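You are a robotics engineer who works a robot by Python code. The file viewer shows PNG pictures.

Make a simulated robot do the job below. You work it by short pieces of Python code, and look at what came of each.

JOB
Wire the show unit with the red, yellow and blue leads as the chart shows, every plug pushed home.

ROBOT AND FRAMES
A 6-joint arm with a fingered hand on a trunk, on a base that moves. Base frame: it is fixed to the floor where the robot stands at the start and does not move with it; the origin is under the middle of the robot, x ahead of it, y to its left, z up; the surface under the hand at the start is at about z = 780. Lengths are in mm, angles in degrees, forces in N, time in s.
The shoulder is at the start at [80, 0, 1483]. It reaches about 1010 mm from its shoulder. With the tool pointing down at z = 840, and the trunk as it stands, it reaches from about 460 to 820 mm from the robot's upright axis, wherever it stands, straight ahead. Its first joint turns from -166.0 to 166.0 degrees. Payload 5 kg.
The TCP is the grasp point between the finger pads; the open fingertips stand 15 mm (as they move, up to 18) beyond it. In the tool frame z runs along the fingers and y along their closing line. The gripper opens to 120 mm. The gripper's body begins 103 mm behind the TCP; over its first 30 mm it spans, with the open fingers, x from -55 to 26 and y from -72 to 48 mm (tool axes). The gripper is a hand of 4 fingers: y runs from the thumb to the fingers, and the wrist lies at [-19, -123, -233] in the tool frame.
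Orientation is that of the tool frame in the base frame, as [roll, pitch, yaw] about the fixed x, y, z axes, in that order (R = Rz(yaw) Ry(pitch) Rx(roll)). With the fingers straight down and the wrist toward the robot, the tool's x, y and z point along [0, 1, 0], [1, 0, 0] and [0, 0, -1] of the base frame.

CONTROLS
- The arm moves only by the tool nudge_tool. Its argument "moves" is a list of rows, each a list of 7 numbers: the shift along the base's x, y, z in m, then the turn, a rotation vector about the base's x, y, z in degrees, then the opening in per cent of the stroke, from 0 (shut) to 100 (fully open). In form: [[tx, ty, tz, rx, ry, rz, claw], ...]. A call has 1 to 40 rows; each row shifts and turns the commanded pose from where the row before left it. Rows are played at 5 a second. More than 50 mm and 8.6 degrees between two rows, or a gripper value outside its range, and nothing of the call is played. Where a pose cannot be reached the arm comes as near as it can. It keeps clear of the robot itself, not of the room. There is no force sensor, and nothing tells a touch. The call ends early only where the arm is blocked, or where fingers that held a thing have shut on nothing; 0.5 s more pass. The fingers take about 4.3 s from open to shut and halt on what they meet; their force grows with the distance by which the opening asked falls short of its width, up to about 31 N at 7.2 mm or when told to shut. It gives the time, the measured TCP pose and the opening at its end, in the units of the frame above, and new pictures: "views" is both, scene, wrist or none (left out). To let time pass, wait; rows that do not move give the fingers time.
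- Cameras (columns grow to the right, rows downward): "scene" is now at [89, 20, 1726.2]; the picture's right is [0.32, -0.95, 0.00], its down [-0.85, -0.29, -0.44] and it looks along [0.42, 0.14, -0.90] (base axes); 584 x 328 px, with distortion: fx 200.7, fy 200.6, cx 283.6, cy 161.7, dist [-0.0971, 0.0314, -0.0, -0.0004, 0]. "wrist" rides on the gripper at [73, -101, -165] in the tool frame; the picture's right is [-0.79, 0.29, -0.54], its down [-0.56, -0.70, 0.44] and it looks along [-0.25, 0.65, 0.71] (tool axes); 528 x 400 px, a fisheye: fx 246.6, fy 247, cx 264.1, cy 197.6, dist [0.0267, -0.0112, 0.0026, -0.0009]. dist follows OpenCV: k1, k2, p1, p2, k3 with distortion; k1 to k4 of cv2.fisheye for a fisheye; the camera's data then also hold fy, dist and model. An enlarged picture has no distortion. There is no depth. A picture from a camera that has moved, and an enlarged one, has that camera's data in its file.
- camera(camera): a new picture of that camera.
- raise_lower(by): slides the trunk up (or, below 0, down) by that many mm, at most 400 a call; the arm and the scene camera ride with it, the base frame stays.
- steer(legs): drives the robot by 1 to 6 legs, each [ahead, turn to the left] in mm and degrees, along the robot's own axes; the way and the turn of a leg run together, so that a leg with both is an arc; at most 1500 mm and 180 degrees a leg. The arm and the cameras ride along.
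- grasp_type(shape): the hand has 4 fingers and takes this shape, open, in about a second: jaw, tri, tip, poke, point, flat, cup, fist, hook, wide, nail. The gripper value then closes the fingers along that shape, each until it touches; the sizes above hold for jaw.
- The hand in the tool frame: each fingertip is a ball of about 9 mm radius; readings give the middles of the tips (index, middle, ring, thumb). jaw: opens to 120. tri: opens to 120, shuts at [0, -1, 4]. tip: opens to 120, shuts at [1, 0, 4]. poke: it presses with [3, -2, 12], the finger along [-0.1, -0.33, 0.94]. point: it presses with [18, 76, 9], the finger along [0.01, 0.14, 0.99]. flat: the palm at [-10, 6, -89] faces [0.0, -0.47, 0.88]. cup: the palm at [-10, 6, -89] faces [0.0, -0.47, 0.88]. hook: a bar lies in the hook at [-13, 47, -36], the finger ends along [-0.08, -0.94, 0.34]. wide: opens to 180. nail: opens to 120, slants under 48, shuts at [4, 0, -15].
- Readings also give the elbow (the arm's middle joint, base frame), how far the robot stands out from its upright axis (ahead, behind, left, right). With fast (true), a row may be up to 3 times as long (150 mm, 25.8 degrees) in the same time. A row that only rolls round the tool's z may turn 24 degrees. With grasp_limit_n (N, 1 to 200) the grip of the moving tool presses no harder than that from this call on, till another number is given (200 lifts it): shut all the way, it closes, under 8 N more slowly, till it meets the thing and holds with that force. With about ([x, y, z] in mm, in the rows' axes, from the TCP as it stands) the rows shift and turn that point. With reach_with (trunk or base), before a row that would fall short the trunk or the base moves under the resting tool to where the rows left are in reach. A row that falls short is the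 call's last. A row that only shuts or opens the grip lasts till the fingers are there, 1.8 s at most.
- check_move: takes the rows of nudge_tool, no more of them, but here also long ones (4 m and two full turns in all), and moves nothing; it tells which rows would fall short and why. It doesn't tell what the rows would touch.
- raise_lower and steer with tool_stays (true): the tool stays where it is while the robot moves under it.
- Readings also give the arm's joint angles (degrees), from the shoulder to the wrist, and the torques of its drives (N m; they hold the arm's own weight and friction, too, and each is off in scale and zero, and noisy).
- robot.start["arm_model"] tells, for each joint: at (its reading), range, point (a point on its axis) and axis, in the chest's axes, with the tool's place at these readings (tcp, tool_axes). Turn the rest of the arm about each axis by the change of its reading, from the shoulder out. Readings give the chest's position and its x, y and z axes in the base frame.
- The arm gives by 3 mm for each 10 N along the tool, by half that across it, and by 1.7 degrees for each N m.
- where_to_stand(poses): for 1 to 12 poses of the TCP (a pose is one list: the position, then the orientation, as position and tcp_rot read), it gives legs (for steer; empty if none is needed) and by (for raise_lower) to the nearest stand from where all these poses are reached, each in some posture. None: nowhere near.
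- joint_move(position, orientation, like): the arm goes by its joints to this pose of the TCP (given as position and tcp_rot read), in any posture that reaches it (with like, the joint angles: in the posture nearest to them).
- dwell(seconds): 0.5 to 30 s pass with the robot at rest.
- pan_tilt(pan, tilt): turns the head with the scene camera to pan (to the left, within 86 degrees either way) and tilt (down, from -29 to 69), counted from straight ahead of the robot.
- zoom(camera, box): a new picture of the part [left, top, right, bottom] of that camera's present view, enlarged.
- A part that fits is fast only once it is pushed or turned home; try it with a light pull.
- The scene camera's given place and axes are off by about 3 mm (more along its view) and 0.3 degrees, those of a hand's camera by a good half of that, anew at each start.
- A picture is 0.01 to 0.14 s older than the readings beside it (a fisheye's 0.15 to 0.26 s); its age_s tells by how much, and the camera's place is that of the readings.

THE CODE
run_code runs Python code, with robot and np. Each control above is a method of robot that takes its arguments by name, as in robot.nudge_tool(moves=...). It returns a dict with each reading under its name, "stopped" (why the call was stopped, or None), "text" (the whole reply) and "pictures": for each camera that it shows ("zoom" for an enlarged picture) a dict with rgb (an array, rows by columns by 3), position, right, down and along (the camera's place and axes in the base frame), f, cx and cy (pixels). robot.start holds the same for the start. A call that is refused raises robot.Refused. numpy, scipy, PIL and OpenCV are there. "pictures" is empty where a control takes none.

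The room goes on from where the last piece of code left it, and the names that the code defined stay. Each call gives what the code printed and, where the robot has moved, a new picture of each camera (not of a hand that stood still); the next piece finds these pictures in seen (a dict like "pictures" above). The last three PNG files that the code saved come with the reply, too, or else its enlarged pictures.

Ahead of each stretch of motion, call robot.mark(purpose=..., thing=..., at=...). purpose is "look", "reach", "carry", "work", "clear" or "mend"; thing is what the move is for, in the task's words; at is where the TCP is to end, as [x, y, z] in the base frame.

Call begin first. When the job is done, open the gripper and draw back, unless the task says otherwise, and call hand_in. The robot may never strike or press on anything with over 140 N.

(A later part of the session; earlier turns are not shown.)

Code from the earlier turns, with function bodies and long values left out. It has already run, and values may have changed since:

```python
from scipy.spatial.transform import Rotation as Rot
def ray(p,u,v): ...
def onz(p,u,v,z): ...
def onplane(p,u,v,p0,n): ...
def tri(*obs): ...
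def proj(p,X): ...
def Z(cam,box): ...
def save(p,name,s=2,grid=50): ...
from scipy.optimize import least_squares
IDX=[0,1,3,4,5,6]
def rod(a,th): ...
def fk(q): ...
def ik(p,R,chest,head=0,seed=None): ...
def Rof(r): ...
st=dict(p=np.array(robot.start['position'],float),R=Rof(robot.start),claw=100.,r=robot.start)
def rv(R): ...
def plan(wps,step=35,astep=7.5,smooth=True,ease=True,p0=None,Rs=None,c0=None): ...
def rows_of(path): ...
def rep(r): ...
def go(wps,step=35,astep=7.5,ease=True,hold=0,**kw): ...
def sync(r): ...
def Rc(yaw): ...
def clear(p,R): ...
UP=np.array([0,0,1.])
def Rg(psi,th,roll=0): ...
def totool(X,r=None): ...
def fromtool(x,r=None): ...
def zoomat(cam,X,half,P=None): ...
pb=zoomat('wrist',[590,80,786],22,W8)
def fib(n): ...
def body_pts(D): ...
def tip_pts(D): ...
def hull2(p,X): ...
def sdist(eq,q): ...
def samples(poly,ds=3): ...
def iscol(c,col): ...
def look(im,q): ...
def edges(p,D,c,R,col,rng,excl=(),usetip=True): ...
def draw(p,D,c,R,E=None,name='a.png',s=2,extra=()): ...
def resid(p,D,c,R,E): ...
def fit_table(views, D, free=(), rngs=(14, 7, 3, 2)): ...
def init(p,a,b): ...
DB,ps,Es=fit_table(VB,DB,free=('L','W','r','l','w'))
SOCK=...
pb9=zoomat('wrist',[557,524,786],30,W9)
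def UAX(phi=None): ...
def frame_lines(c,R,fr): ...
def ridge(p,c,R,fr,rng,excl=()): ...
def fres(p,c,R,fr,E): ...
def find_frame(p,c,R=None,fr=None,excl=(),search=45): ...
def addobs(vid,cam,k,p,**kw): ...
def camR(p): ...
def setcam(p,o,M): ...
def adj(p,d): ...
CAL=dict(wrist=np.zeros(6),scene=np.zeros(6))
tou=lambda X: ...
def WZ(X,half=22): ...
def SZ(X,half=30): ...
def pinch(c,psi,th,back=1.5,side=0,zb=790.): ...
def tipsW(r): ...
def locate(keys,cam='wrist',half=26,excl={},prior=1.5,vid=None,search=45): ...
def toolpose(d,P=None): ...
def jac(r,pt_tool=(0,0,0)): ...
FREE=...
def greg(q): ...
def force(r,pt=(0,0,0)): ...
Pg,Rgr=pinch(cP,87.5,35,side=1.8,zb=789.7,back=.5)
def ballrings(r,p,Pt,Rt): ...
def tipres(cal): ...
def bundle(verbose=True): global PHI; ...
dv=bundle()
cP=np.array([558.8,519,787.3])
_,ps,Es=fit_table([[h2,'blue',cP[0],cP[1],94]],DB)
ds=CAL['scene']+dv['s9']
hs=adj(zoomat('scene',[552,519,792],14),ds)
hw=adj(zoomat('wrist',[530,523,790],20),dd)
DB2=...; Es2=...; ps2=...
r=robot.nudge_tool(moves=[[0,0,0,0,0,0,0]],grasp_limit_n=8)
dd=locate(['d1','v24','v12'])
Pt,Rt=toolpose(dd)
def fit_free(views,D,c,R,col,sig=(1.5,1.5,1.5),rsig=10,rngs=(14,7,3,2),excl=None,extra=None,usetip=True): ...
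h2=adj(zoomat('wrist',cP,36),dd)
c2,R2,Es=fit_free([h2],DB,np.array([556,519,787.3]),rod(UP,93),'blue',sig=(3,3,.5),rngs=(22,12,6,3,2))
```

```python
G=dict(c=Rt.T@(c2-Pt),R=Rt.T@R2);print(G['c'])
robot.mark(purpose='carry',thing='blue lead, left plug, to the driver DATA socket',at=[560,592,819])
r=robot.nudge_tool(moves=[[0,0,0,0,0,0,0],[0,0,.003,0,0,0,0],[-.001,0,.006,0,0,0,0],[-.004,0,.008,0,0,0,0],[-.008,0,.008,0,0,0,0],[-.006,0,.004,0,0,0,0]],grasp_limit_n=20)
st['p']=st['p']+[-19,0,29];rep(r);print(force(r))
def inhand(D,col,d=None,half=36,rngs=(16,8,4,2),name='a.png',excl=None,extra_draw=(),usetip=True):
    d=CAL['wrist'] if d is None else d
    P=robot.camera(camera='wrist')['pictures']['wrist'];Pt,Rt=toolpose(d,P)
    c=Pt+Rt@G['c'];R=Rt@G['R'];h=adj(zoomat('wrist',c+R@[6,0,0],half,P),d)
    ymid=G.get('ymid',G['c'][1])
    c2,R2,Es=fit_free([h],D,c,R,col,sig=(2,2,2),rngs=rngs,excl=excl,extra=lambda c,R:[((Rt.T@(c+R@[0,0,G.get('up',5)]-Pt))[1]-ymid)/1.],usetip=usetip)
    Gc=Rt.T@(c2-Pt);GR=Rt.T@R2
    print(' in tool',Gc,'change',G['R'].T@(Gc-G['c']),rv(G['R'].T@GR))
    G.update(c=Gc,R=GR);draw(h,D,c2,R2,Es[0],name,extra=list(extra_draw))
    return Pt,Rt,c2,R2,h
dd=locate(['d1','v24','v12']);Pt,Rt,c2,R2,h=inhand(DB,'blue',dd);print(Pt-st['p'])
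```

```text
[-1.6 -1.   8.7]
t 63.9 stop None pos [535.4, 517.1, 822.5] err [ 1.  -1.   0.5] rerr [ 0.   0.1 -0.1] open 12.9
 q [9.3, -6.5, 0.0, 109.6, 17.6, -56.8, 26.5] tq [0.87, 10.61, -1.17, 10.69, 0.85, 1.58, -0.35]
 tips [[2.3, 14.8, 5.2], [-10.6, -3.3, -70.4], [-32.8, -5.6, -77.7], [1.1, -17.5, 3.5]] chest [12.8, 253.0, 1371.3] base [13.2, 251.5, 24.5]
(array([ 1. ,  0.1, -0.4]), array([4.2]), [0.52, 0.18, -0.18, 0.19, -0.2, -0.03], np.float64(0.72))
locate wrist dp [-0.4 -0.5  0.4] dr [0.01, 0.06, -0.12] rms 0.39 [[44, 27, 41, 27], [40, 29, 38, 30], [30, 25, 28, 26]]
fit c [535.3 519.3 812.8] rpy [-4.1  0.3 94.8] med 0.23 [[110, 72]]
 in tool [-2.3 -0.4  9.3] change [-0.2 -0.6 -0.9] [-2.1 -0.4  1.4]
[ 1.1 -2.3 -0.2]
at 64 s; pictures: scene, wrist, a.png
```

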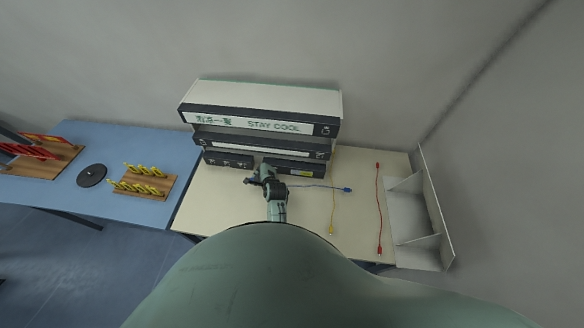

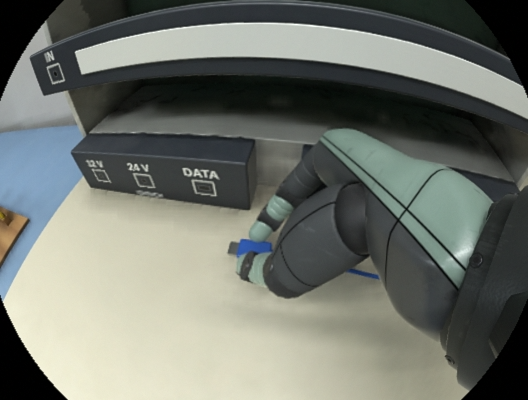

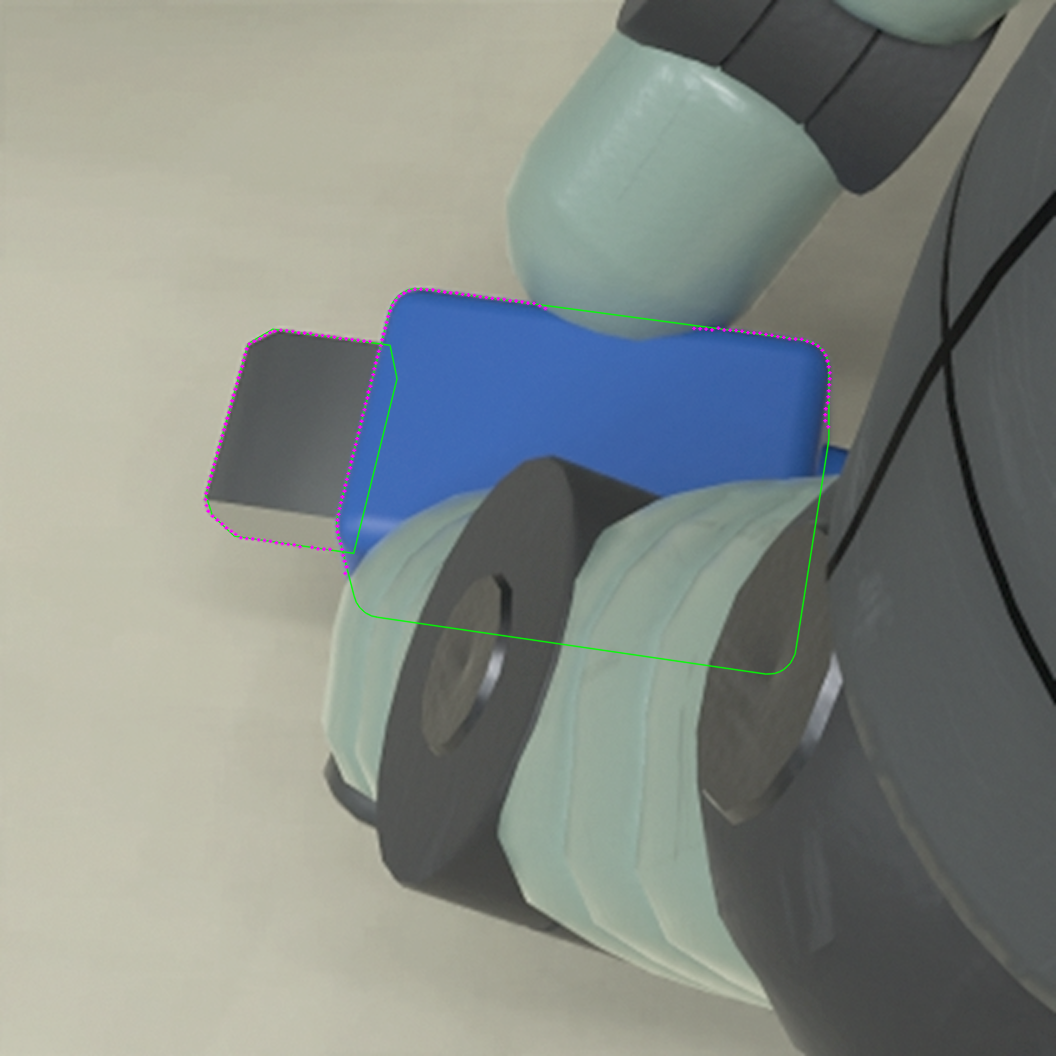

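```python
st['p']=Pt.copy()
wps=[([460,525,838],Rg(87,35)),([380,570,842],Rg(80,35)),([325,660,842],Rg(62,35))]
print(robot.check_move(moves=rows_of(plan(wps)))['text'])
r=go(wps,step=28);FREE.append((r['joint angles'],r['joint torques']))
Pt,Rt,c2,R2,h=inhand(DB,'blue')
def overview(name='b.png',box=(165,120,405,265)):
    p=adj(Z('scene',box),CAL['scene']);save(p,name);return p
ov=overview()
```

```text
would fall short: row 4, 5, 6, 7, 8, 9, 10 (row 4: the arm would meet the robot's body; short by 12.0 mm and 1.0 degrees; another posture of the arm reaches the last pose; with reach_with the robot looks for a place from which the rows are in reach)
fingertips at the last pose, as now bent (base frame): [[341.0, 657.0, 840.0], [300.0, 618.0, 894.0], [287.0, 599.0, 888.0], [312.0, 671.0, 841.0]]
t 65.5 stop None pos [449.2, 530.0, 840.6] err [ 124.2 -130.    -1.4] rerr [-0.  -0.1 24.3] open 13.8
 q [0.4, -17.4, 0.0, 122.3, 8.4, -56.4, 38.3] tq [0.66, 5.72, -1.95, 10.31, 0.38, 1.73, -0.29]
 tips [[2.3, 14.8, 5.2], [-10.6, -3.3, -70.4], [-32.8, -5.6, -77.7], [2.2, -16.6, 2.8]] chest [13.8, 250.9, 1370.0] base [13.2, 251.5, 24.5]
fit c [449.2 532.9 833.2] rpy [-3.8 -0.4 91.6] med 0.04 [[110, 73]]
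 in tool [-1.7 -0.5  9. ] change [0.3 0.1 0.6] [ 0.6 -0.7 -2.2]
at 66 s; pictures: scene, wrist, a.png, b.png
```

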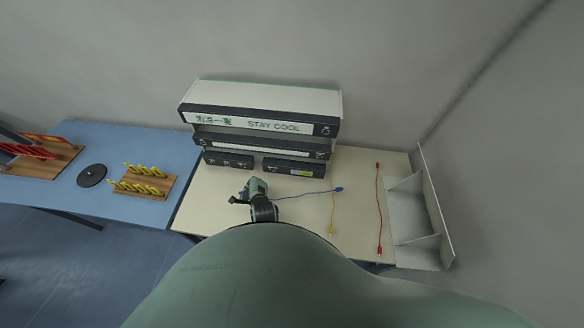

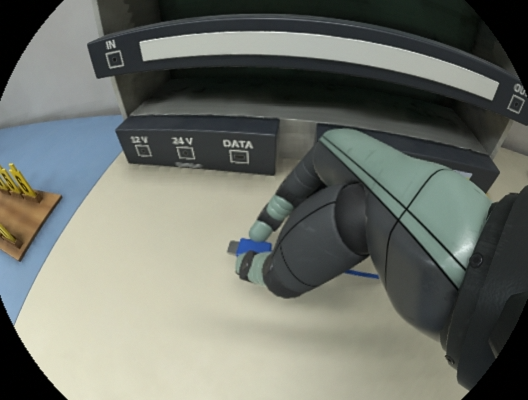

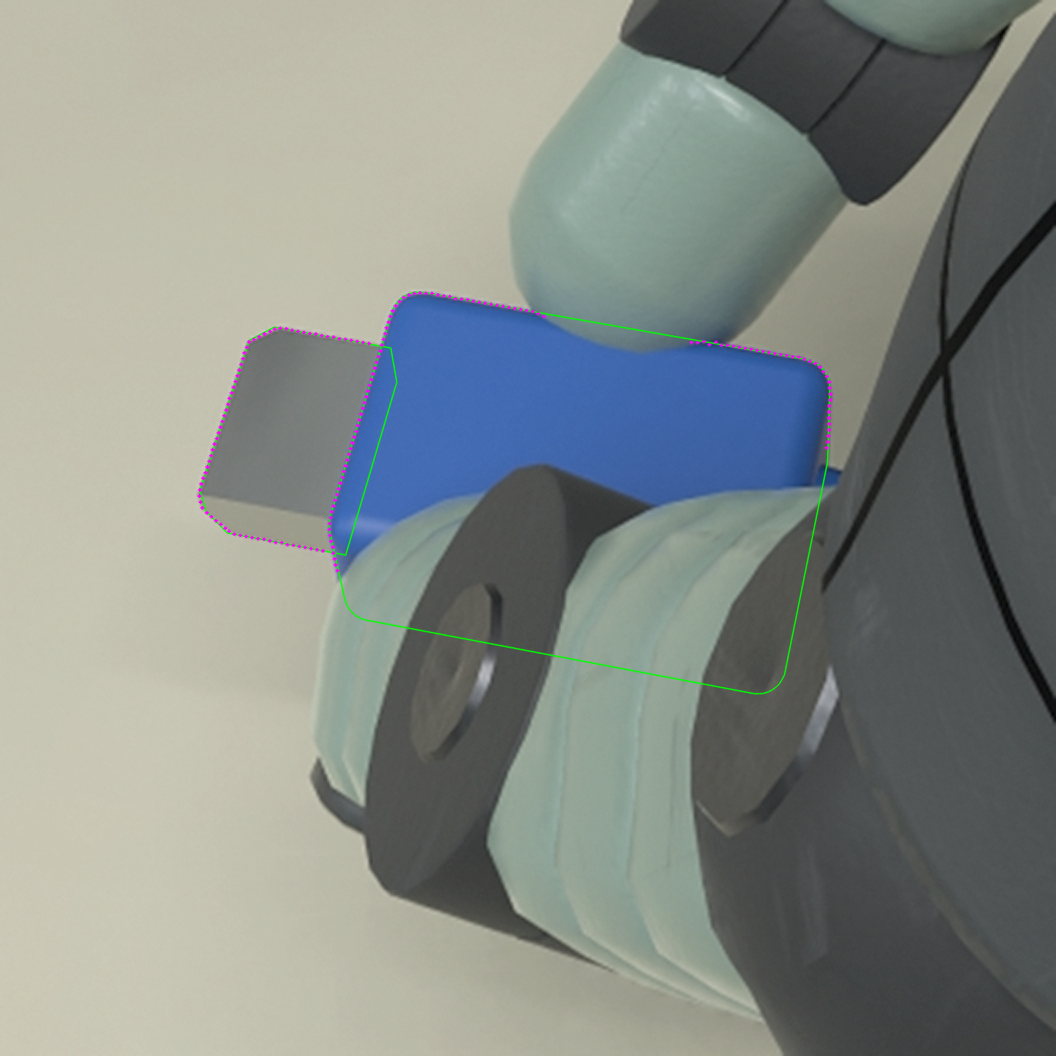

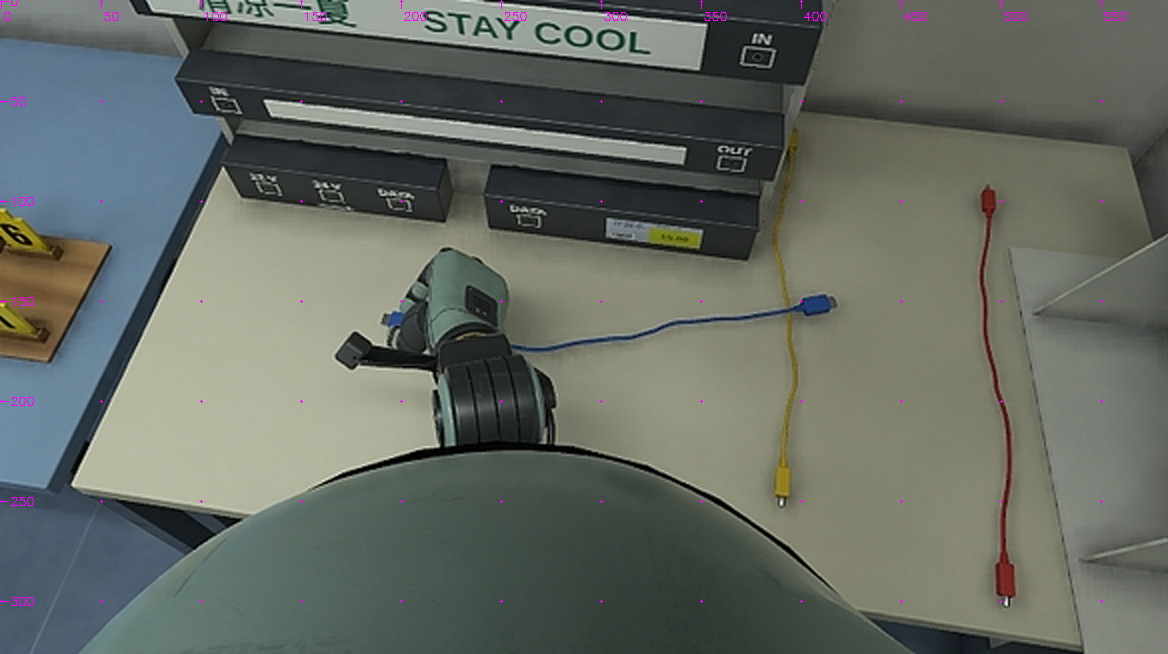

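```python
st['p']=(Pt+np.array(r['position']))/2;st['R']=Rof(r)
def go(wps,step=35,astep=7.5,ease=True,hold=0,force_=False,**kw):
    path=plan(wps,step,astep,ease=ease);rows=rows_of(path)
    rows+=[[0,0,0,0,0,0,rows[-1][6]]]*hold
    ck=robot.check_move(moves=rows)['text']
    if not ck.startswith('every') and not force_: raise RuntimeError(ck)
    r=robot.nudge_tool(moves=rows,**kw)
    st['p'],st['R'],st['claw']=path[-1];rep(r)
    if r['stopped'] or np.linalg.norm(np.array(r['position'])-st['p'])>12: print(r['text'])
    return r
r=go([([420,575,850],Rg(75,35)),([385,615,855],Rg(62,35))],step=22)
ov=overview()
```

```text
Traceback (most recent call last):
  File "code42", line 12, in <module>
    r=go([([420,575,850],Rg(75,35)),([385,615,855],Rg(62,35))],step=22)
  File "code42", line 7, in go
    if not ck.startswith('every') and not force_: raise RuntimeError(ck)
                                                  ^^^^^^^^^^^^^^^^^^^^^^
RuntimeError: would fall short: row 1, 2, 3, 4, 5, 6, 7 (row 1: the arm would meet the robot's body; short by 7.0 mm and 1.0 degrees; another posture of the arm reaches the last pose; with reach_with the robot looks for a place from which the rows are in reach)
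fingertips at the last pose, as now bent (base frame): [[401.0, 613.0, 851.0], [360.0, 574.0, 905.0], [347.0, 555.0, 899.0], [372.0, 627.0, 853.0]]
at 66 s; pictures: scene, wrist
```

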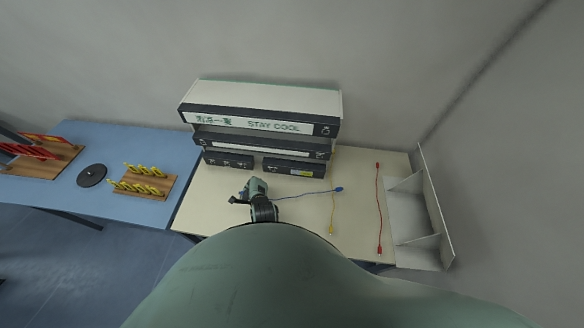

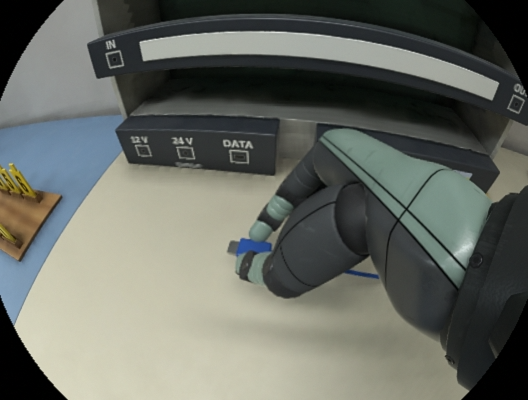

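```python
def iks(wps,chest=None,**k):
    q=np.array(st['r']['joint angles']);out=[]
    for p,R,c in plan(wps,**k):
        q,e=ik(p,R,chest or st['r']['chest position'],st['r']['robot x, y, heading'][2],seed=q)[0];out.append(np.r_[p,q[IDX],e])
    print(np.array(out).round(0))
wps=[([447,560,843],Rg(78,35)),([425,610,848],Rg(62,35)),([375,655,850],Rg(48,35)),([330,690,850],Rg(40,35))]
iks(wps,step=25);print(robot.check_move(moves=rows_of(plan(wps,step=25)))['text'])
```

```text
[[ 449.  538.  842.   -3.  -17.  123.    3.  -56.   45.    0.]
 [ 447.  554.  843.  -10.  -17.  122.   -6.  -57.   58.    0.]
 [ 440.  575.  845.  -19.  -15.  121.  -20.  -61.   75.    0.]
 [ 431.  596.  847.  -28.  -13.  120.  -31.  -68.   90.    0.]
 [ 419.  615.  848.  -35.  -10.  118.  -38.  -76.  100.    0.]
 [ 402.  631.  849.  -42.   -8.  115.  -43.  -83.  108.    0.]
 [ 385.  646.  850.  -47.   -5.  112.  -46.  -90.  115.    0.]
 [ 367.  661.  850.  -51.   -1.  109.  -49.  -96.  121.    0.]
 [ 349.  675.  850.  -55.    1.  106.  -50. -101.  125.    0.]
 [ 336.  685.  850.  -57.    3.  104.  -51. -104.  128.    0.]
 [ 330.  690.  850.  -58.    5.  102.  -51. -105.  130.    0.]]
would fall short: row 1, 2, 3, 4, 5, 6, 7, 8, 9, 10, 11 (row 1: the arm would meet the robot's body; short by 6.0 mm and 2.0 degrees; another posture of the arm reaches the last pose; with reach_with the robot looks for a place from which the rows are in reach)
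fingertips at the last pose, as now bent (base frame): [[344.0, 682.0, 846.0], [291.0, 662.0, 900.0], [272.0, 649.0, 894.0], [322.0, 706.0, 848.0]]
at 66 s; pictures: scene, wrist
```

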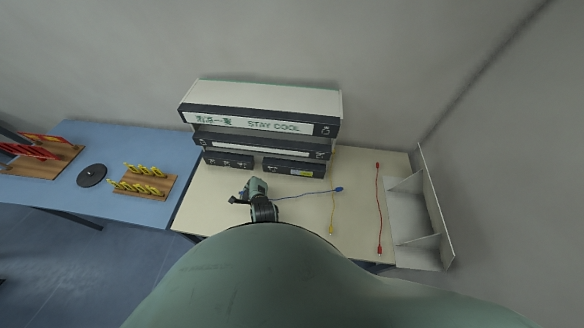

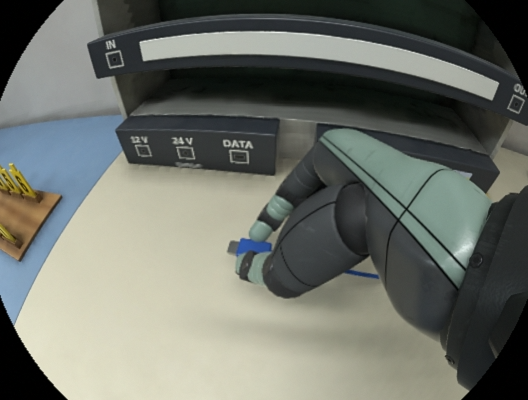

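```python
for dx in (3,8,14,20):
    wps=[([449+dx,570,843],Rg(80,35)),([432,620,848],Rg(64,35)),([380,660,850],Rg(50,35)),([335,690,850],Rg(42,35))]
    print(dx,robot.check_move(moves=rows_of(plan(wps,step=25)))['text'][:140])
    print(dx,robot.check_move(moves=rows_of(plan(wps,step=25,ease=False)))['text'][:140])
```

```text
3 every row is in reach
fingertips at the last pose, as now bent (base frame): [[349.0, 682.0, 846.0], [297.0, 660.0, 900.0], [279.0, 647.0, 8
3 every row is in reach
fingertips at the last pose, as now bent (base frame): [[349.0, 682.0, 846.0], [297.0, 660.0, 900.0], [279.0, 646.0, 8
8 every row is in reach
fingertips at the last pose, as now bent (base frame): [[349.0, 682.0, 846.0], [297.0, 660.0, 900.0], [279.0, 646.0, 8
8 every row is in reach
fingertips at the last pose, as now bent (base frame): [[349.0, 683.0, 846.0], [297.0, 660.0, 900.0], [279.0, 647.0, 8
14 every row is in reach
fingertips at the last pose, as now bent (base frame): [[349.0, 682.0, 846.0], [297.0, 660.0, 900.0], [279.0, 647.0, 8
14 every row is in reach
fingertips at the last pose, as now bent (base frame): [[349.0, 682.0, 846.0], [297.0, 660.0, 900.0], [279.0, 647.0, 8
20 every row is in reach
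fingertips at the last pose, as now bent (base frame): [[349.0, 682.0, 846.0], [297.0, 660.0, 900.0], [279.0, 647.0, 8
20 every row is in reach
fingertips at the last pose, as now bent (base frame): [[349.0, 682.0, 846.0], [297.0, 660.0, 900.0], [279.0, 647.0, 8
at 66 s; pictures: scene, wrist
```

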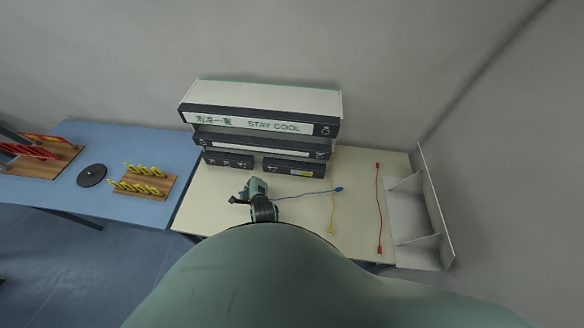

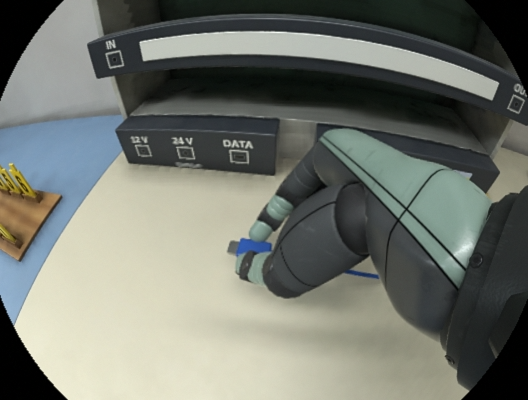

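```python
r=go([([452,570,843],Rg(80,35)),([432,620,848],Rg(64,35)),([380,660,850],Rg(50,35))],step=25);FREE.append((r['joint angles'],r['joint torques']))
Pt,Rt,c2,R2,h=inhand(DB,'blue')
ov=overview()
```

```text
t 68.0 stop None pos [380.6, 659.9, 848.9] err [ 0.6 -0.1 -1.1] rerr [ 0.1  0.1 -0.1] open 13.3
 q [-48.2, -2.7, 0.0, 110.5, -47.0, -91.1, 116.7] tq [0.93, 11.45, -1.37, 9.76, -1.43, 0.92, -0.35]
 tips [[2.3, 14.8, 5.2], [-10.6, -3.3, -70.4], [-32.8, -5.6, -77.7], [1.0, -16.0, 3.7]] chest [13.3, 250.9, 1370.0] base [13.2, 251.5, 24.5]
fit c [382.7 661.8 841.5] rpy [-3.3 -1.  55.6] med 0.03 [[108, 73]]
 in tool [-1.7 -0.5  9.3] change [ 0.2 -0.  -0.3] [ 0.2 -0.7  0.3]
at 70 s; pictures: scene, wrist, a.png, b.png
```

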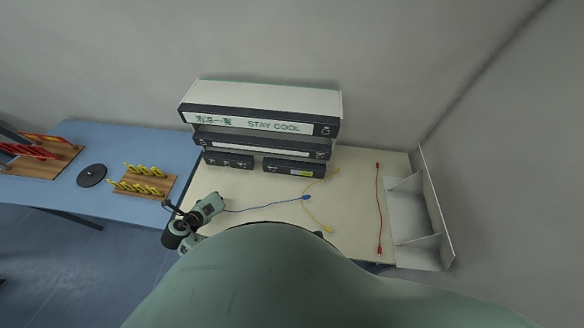

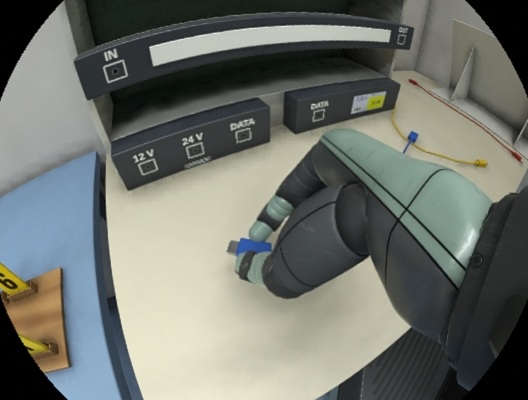

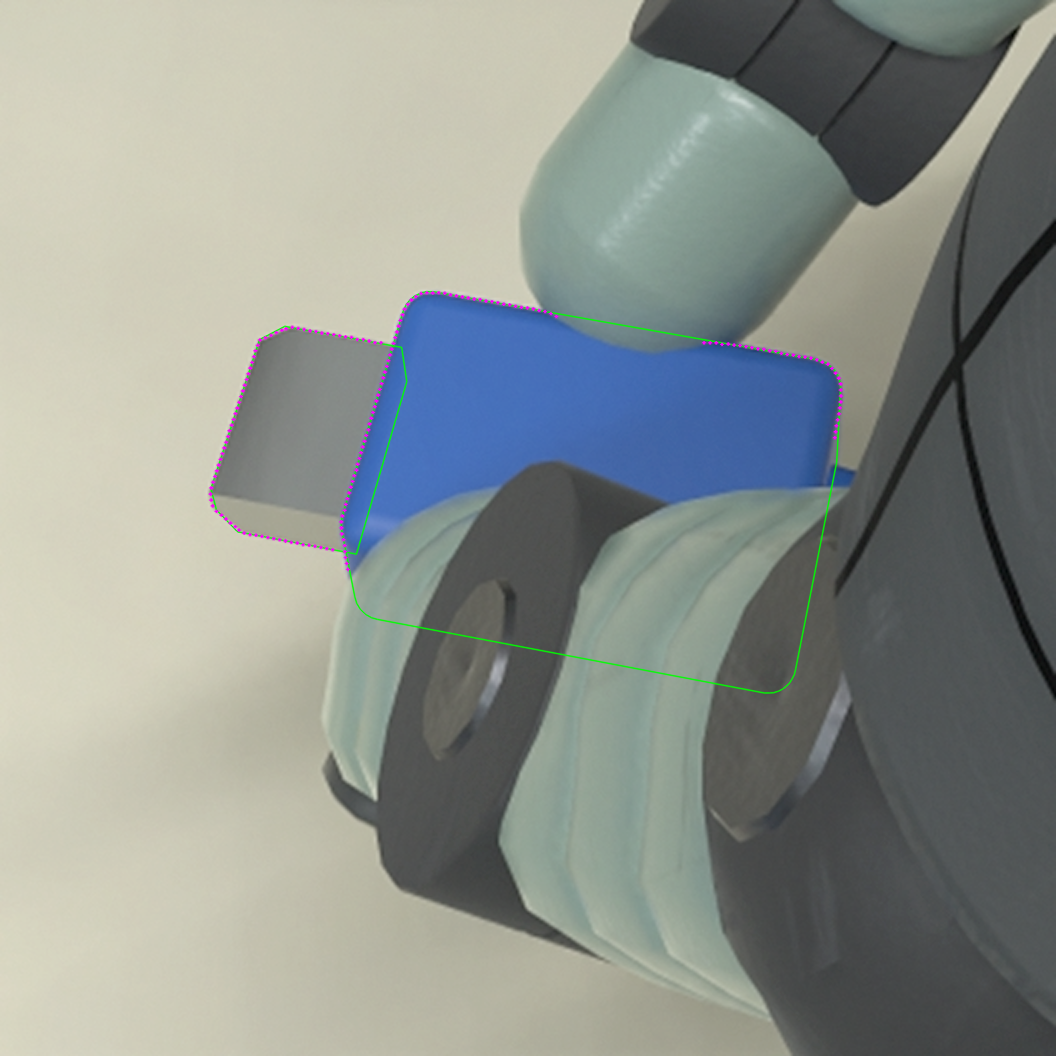

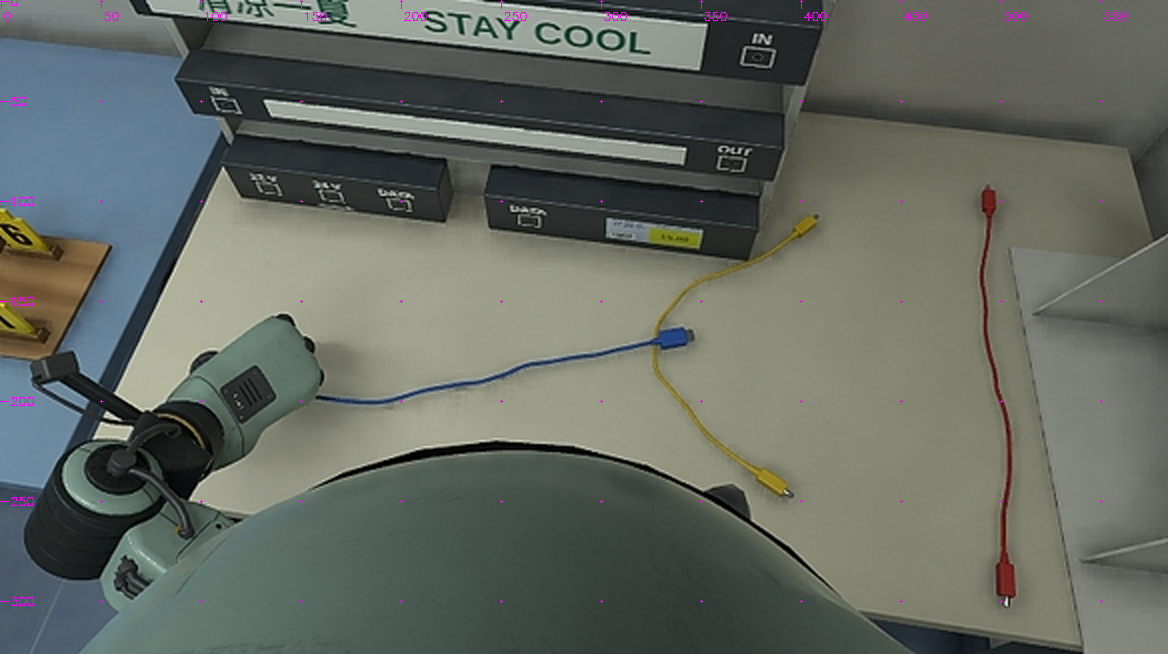

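```python
def wristclear(c,psi,th=35):
    P,R=pinch(np.r_[c[:2],0],psi,th);out=[]
    for x in ([-19,-123,-233],[78,-111,-176]):
        w=P+R@np.array(x);e=tou(w);out+= [w,round(float(np.hypot(max(-e[0],0),max(-410-e[1],0))) if e[0]<0 or e[1]<-410 else -e[0])]
    return out
def plugat(p,a,b):
    x,y,psi=init(p,a,b);print(np.round([x,y,psi],1),wristclear([x,y],psi));return x,y,psi
plugat(ov,(336,169),(346,168));plugat(ov,(386,241),(396,247));plugat(ov,(402,113),(409,108))
for k in ('d1','v24','v12','lbin','d2'): addobs('w12','wrist',k,zoomat('wrist',SOCK[k],22))
r=go([([335,690,850],Rg(45,35)),([292,712,850],Rg(45,35))],step=22);FREE.append((r['joint angles'],r['joint torques']))
ov=overview()
```

```text
[514.1 265.  -71.3] [array([581.4, 450.2, 973.2]), 28, array([605.9, 340.1, 982.2]), 12]
[ 385.9  147.7 -110.1] [array([554.2, 250. , 973.2]), 70, array([504.4, 148.8, 982.2]), 130]
[686.6 137.7 -40.7] [array([650. , 331.2, 973.2]), -32, array([727.3, 249.1, 982.2]), -103]
w12 wrist d1 [598.9 596.5 815.8] [11.92, 9.92] [29, 22, 28, 22] 0.03
w12 wrist v24 [593.1 676.1 815.8] [11.92, 9.92] [34, 23, 32, 23] 0.04
w12 wrist v12 [587.7 750.5 815.7] [11.92, 9.92] [39, 25, 37, 25] 0.03
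w12 wrist lbin [587.6 750.7 962.8] [11.91, 9.91] [46, 41, 43, 43] 0.03
w12 wrist d2 [609.9 447.3 816. ] [11.93, 9.92] [23, 21, 22, 21] 0.04
t 77.5 stop None pos [293.3, 713.2, 849.3] err [ 1.3  1.2 -0.7] rerr [ 0.2  0.2 -0.5] open 13.6
 q [-63.3, 4.9, 0.0, 101.9, -51.0, -105.4, 130.3] tq [0.77, 14.06, -1.63, 9.44, -1.38, 0.42, -0.32]
 tips [[2.3, 14.8, 5.2], [-10.6, -3.3, -70.4], [-32.8, -5.6, -77.7], [1.3, -16.7, 2.8]] chest [12.9, 252.0, 1371.1] base [13.2, 251.5, 24.5]
at 78 s; pictures: scene, wrist, b.png
```

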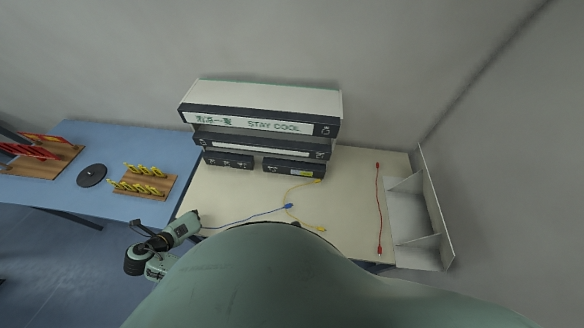

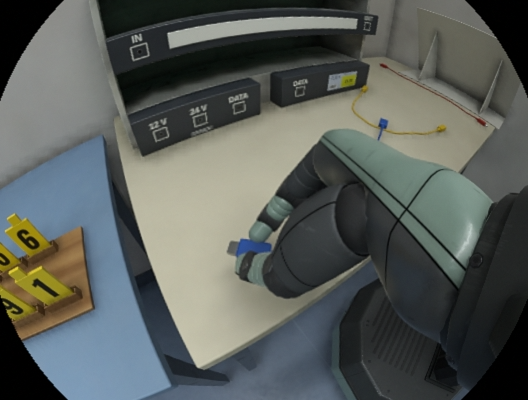

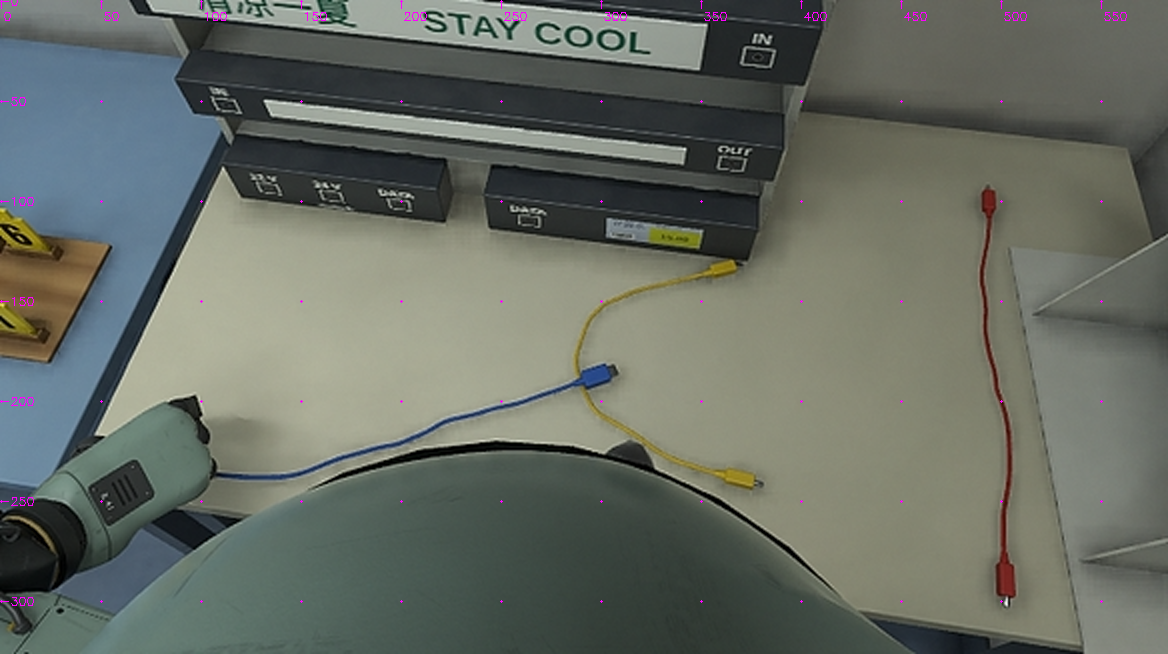

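```python
plugat(ov,(298,188),(309,184.5));plugat(ov,(370,239),(381,242))
for k in ('d1','v24','v12','lbin','d2','out'): addobs('w13','wrist',k,zoomat('wrist',SOCK[k],20))
h2raw=None
dv=bundle()
Pt,Rt,c2,R2,h=inhand(DB,'blue',CAL['wrist']+dv['w13']);print(Pt-st['p'],rv(Rt@st['R'].T))
def target(k,D,gap,off=(0,0),Rp=None):
    Rp=UAX() if Rp is None else Rp
    c=SOCK[k]+UAX()@[-gap,off[0],off[1]]-Rp@[D['L']/2+D['l'],0,0];R=Rp@G['R'].T
    return c-R@G['c'],R
P1,R1=target('d1',DB,15);P0,_=target('d1',DB,60,(5,12))
wps=[([400,650,850],Rg(22,35)),(P0,R1),(P1,R1,None,18)]
iks(wps,step=30)
r=go(wps,step=30);FREE.append((r['joint angles'],r['joint torques']))
```

```text
[454.8 335.3 -59. ] [array([480.8, 530.6, 973.2]), 123, array([528.4, 428.3, 982.2]), 83]
[383.  178.3 -93. ] [array([513.8, 325.6, 973.2]), 105, array([496. , 214.2, 982.2]), 131]
w13 wrist d1 [599.  595.9 815.3] [11.96, 9.93] [24, 20, 23, 21] 0.03
w13 wrist v24 [593.1 675.6 815.4] [11.95, 9.93] [27, 21, 27, 22] 0.04
w13 wrist v12 [587.7 750.3 815.6] [11.94, 9.93] [32, 23, 30, 23] 0.05
w13 wrist lbin [587.7 750.1 962.8] [11.94, 9.94] [39, 38, 37, 39] 0.03
w13 wrist d2 [609.9 446.3 815.1] [11.97, 9.94] [19, 19, 18, 19] 0.05
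w13 wrist out [625.  241.2 962.1] [11.99, 9.96] [12, 22, 12, 22] 0.03
phi 4.1 rms 0.35
  hdr [ 624.4  239.2 1108.1] [   0.  -355.8  296.1]
  out [624.4 239.  960.1] [   0.  -356.   148.1]
  lbin [587.8 749.2 960.1] [  0.  155.5 148.1]
  v24 [593.2 674.1 812. ] [ 0.  80.3 -0. ]
  v12 [587.8 749.2 812. ] [  0.  155.6  -0. ]
  d1 [598.9 594.  812. ] [0. 0. 0.]
  d2 [609.7 443.9 812.1] [   0.  -150.5    0.1]
{'wrist': [2.23, 1.62, 0.46, -0.05, 0.05, -0.06], 'scene': [1.83, -0.76, -5.1, 0.06, 0.07, 0.17]}
{'s9': [0.2, -0.08, -0.18, 0.02, 0.02, 0.04], 'w1': [1.4, 0.21, -1.06, -0.08, -0.05, 0.14], 'w10': [-0.89, -0.53, -0.68, -0.13, 0.02, 0.07], 'w11': [1.04, -0.3, 0.51, 0.11, -0.0, -0.5], 'w12': [0.41, 0.93, 0.32, 0.05, -0.09, 0.14], 'w13': [-0.41, 0.31, -0.04, -0.01, -0.01, -0.02], 'w6': [-6.46, 1.99, -1.64, 0.08, 0.39, 0.22], 'w9': [-0.14, -0.33, 0.14, -0.03, 0.02, 0.04]}
fit c [294.4 715.8 841.9] rpy [-4.1 -1.  49.6] med 0.2 [[108, 73]]
 in tool [-1.8 -1.   9.1] change [-0.2  0.5  0.2] [-1.   0.  -0.5]
[0.6 0.5 0.4] [ 0.1  0.4 -0.5]
[[ 300.  707.  850.  -63.    5.  102.  -51. -106.  131.    0.]
 [ 317.  698.  850.  -60.    5.  101.  -51. -107.  131.    0.]
 [ 341.  684.  850.  -57.    6.  100.  -52. -108.  133.    0.]
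 [ 364.  671.  850.  -54.    7.   99.  -52. -109.  134.    0.]
 [ 388.  657.  850.  -50.    9.   97.  -52. -110.  135.    0.]
 [ 412.  644.  848.  -47.   10.   95.  -51. -110.  137.    0.]
 [ 436.  631.  844.  -43.   12.   93.  -50. -111.  139.    0.]
 [ 460.  619.  841.  -39.   13.   90.  -49. -111.  141.    0.]
 [ 484.  606.  837.  -36.   15.   87.  -47. -111.  143.    0.]
 [ 508.  594.  833.  -32.   18.   84.  -46. -111.  146.    0.]
 [ 525.  591.  829.  -30.   19.   81.  -45. -109.  146.    0.]
 [ 541.  590.  825.  -29.   21.   78.  -45. -107.  146.    0.]
 [ 552.  590.  822.  -28.   22.   76.  -45. -106.  146.    0.]
 [ 558.  590.  821.  -27.   22.   75.  -45. -105.  146.    0.]]
t 91.3 stop stopped in row 14: the held thing left the tool; the commanded pose is now the measured one pos [559.7, 589.7, 819.1] err [ 2.1 -0.  -1.4] rerr [-0.1  0.1 -0.2] open 0.5
 q [-27.0, 22.6, 0.0, 74.3, -45.0, -105.1, 146.4] tq [-0.06, 19.63, -2.28, 9.18, -1.56, -0.03, -0.36]
 tips [[2.0, 10.0, 5.2], [-10.2, -5.2, -56.0], [-32.8, -7.9, -64.6], [-0.6, -10.6, 3.6]] chest [13.0, 252.0, 1371.1] base [13.2, 251.5, 24.5]
clock: 91.3
position: [559.7, 589.7, 819.1]
tcp_rot: [-175.0, -33.2, -4.1]
opening: 0.5
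shape: tip
fingertips: [[2.0, 10.0, 5.2], [-10.2, -5.2, -56.0], [-32.8, -7.9, -64.6], [-0.6, -10.6, 3.6]]
joint angles: [-27.0, 22.6, 0.0, 74.3, -45.0, -105.1, 146.4]
joint torques: [-0.06, 19.63, -2.28, 9.18, -1.56, -0.03, -0.36]
elbow: [204.8, 435.4, 1012.1]
joints allow a turn about the tool's z of: [30.0, -120.0]
trunk travel left (down, up): [-650.0, 190.0]
robot x, y, heading: [13.2, 251.5, 24.5]
stands out: [668.0, 296.0, 338.0, 338.0]
chest position: [13.0, 252.0, 1371.1]
chest axes: [[0.9094, 0.4159, -0.0001], [-0.4159, 0.9094, 0.0], [0.0, 0.0001, 1.0]]
head pan, tilt: [-11.9, 55.1]
stopped in row 14: the held thing left the tool; the commanded pose is now the measured one
at 91 s; pictures: scene, wrist, a.png
```

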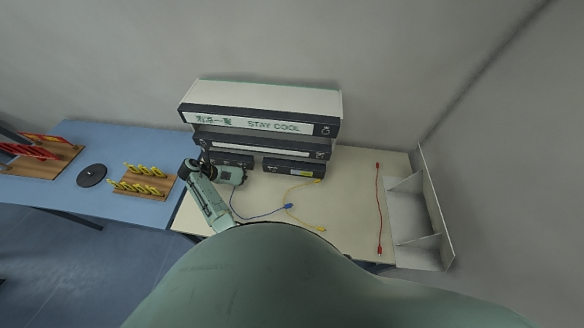

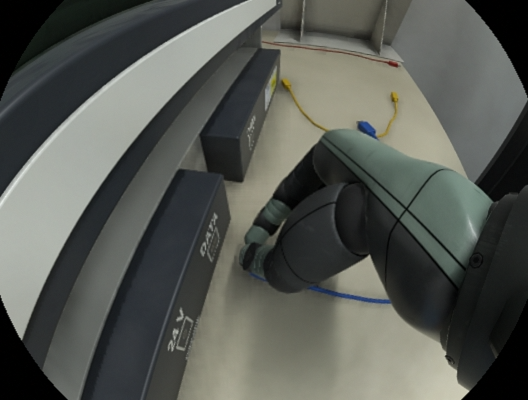

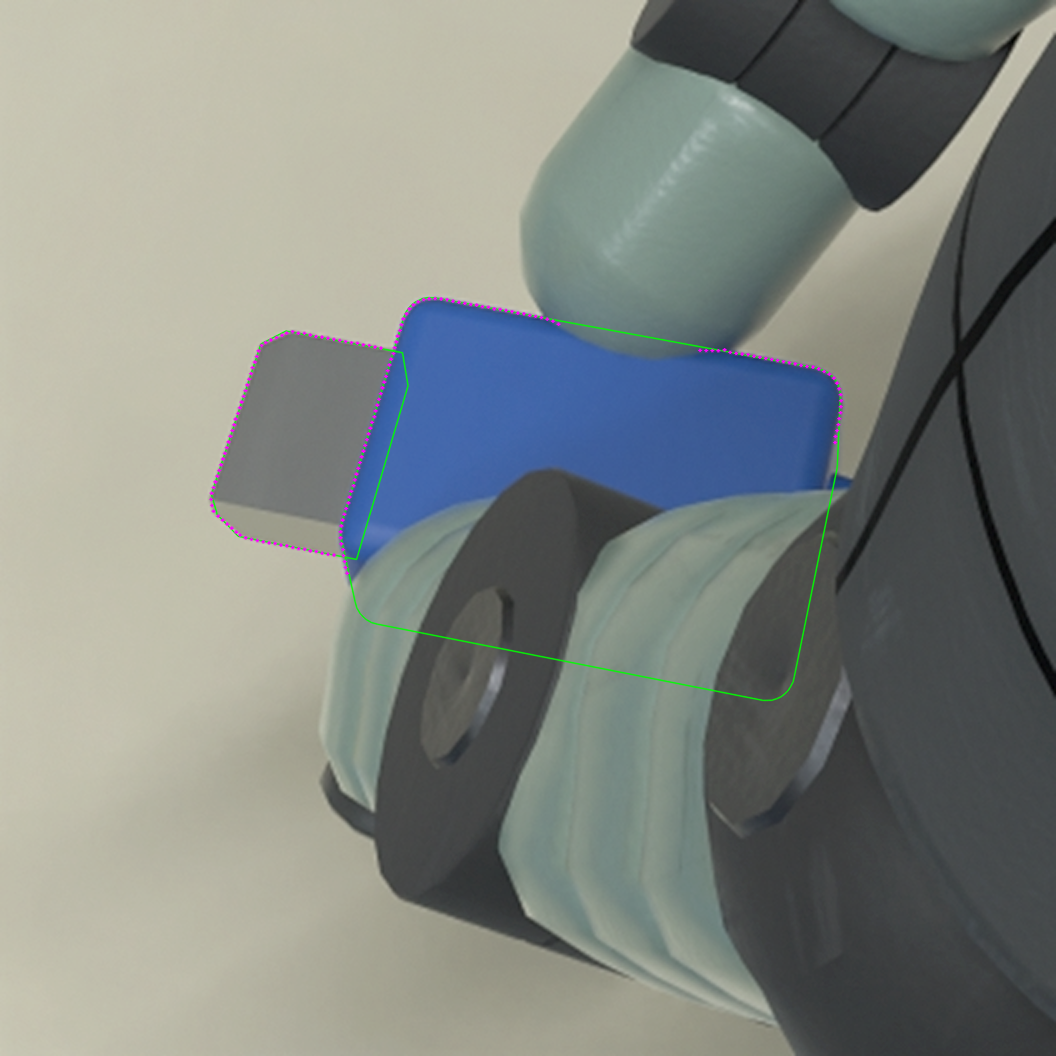

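```python
sync(r)
robot.mark(purpose='mend',thing='blue lead, plug that slipped onto the table',at=[560,592,790])
r=go([([548,590,828],Rg(3,28),30)],step=10)
r=robot.grasp_type(shape='nail');st['claw']=100;rep(r)
W=robot.camera(camera='wrist')['pictures']['wrist']
h=adj(zoomat('wrist',[555,592,787],55,W),CAL['wrist']);save(h,'a.png');ov=overview()
```

```text
t 92.2 stop None pos [547.3, 590.4, 827.9] err [-0.7  0.4 -0.1] rerr [-0.4 -0.  -0.2] open 21.0
 q [-27.5, 22.9, 0.0, 75.8, -45.7, -108.5, 137.4] tq [0.33, 21.46, -2.19, 8.52, -1.38, -0.08, -0.18]
 tips [[1.4, 20.0, 5.1], [-11.7, -5.3, -55.0], [-32.8, -7.9, -64.6], [-0.3, -20.0, 2.8]] chest [13.1, 252.2, 1371.1] base [13.2, 251.5, 24.5]
t 93.3 stop None pos [547.0, 590.0, 827.7] err [-1.   0.  -0.3] rerr [-0.2 -0.1 -0.2] open 107.5
 q [-27.6, 22.8, 0.0, 75.9, -45.8, -108.5, 137.4] tq [0.05, 20.59, -1.64, 8.37, -1.41, -0.02, -0.32]
 tips [[0.1, 66.7, 2.7], [-11.7, -5.3, -55.0], [-32.8, -7.9, -64.6], [-0.3, -68.7, 3.2]] chest [13.0, 252.1, 1371.1] base [13.2, 251.5, 24.5]
at 95 s; pictures: scene, wrist, a.png, b.png
```

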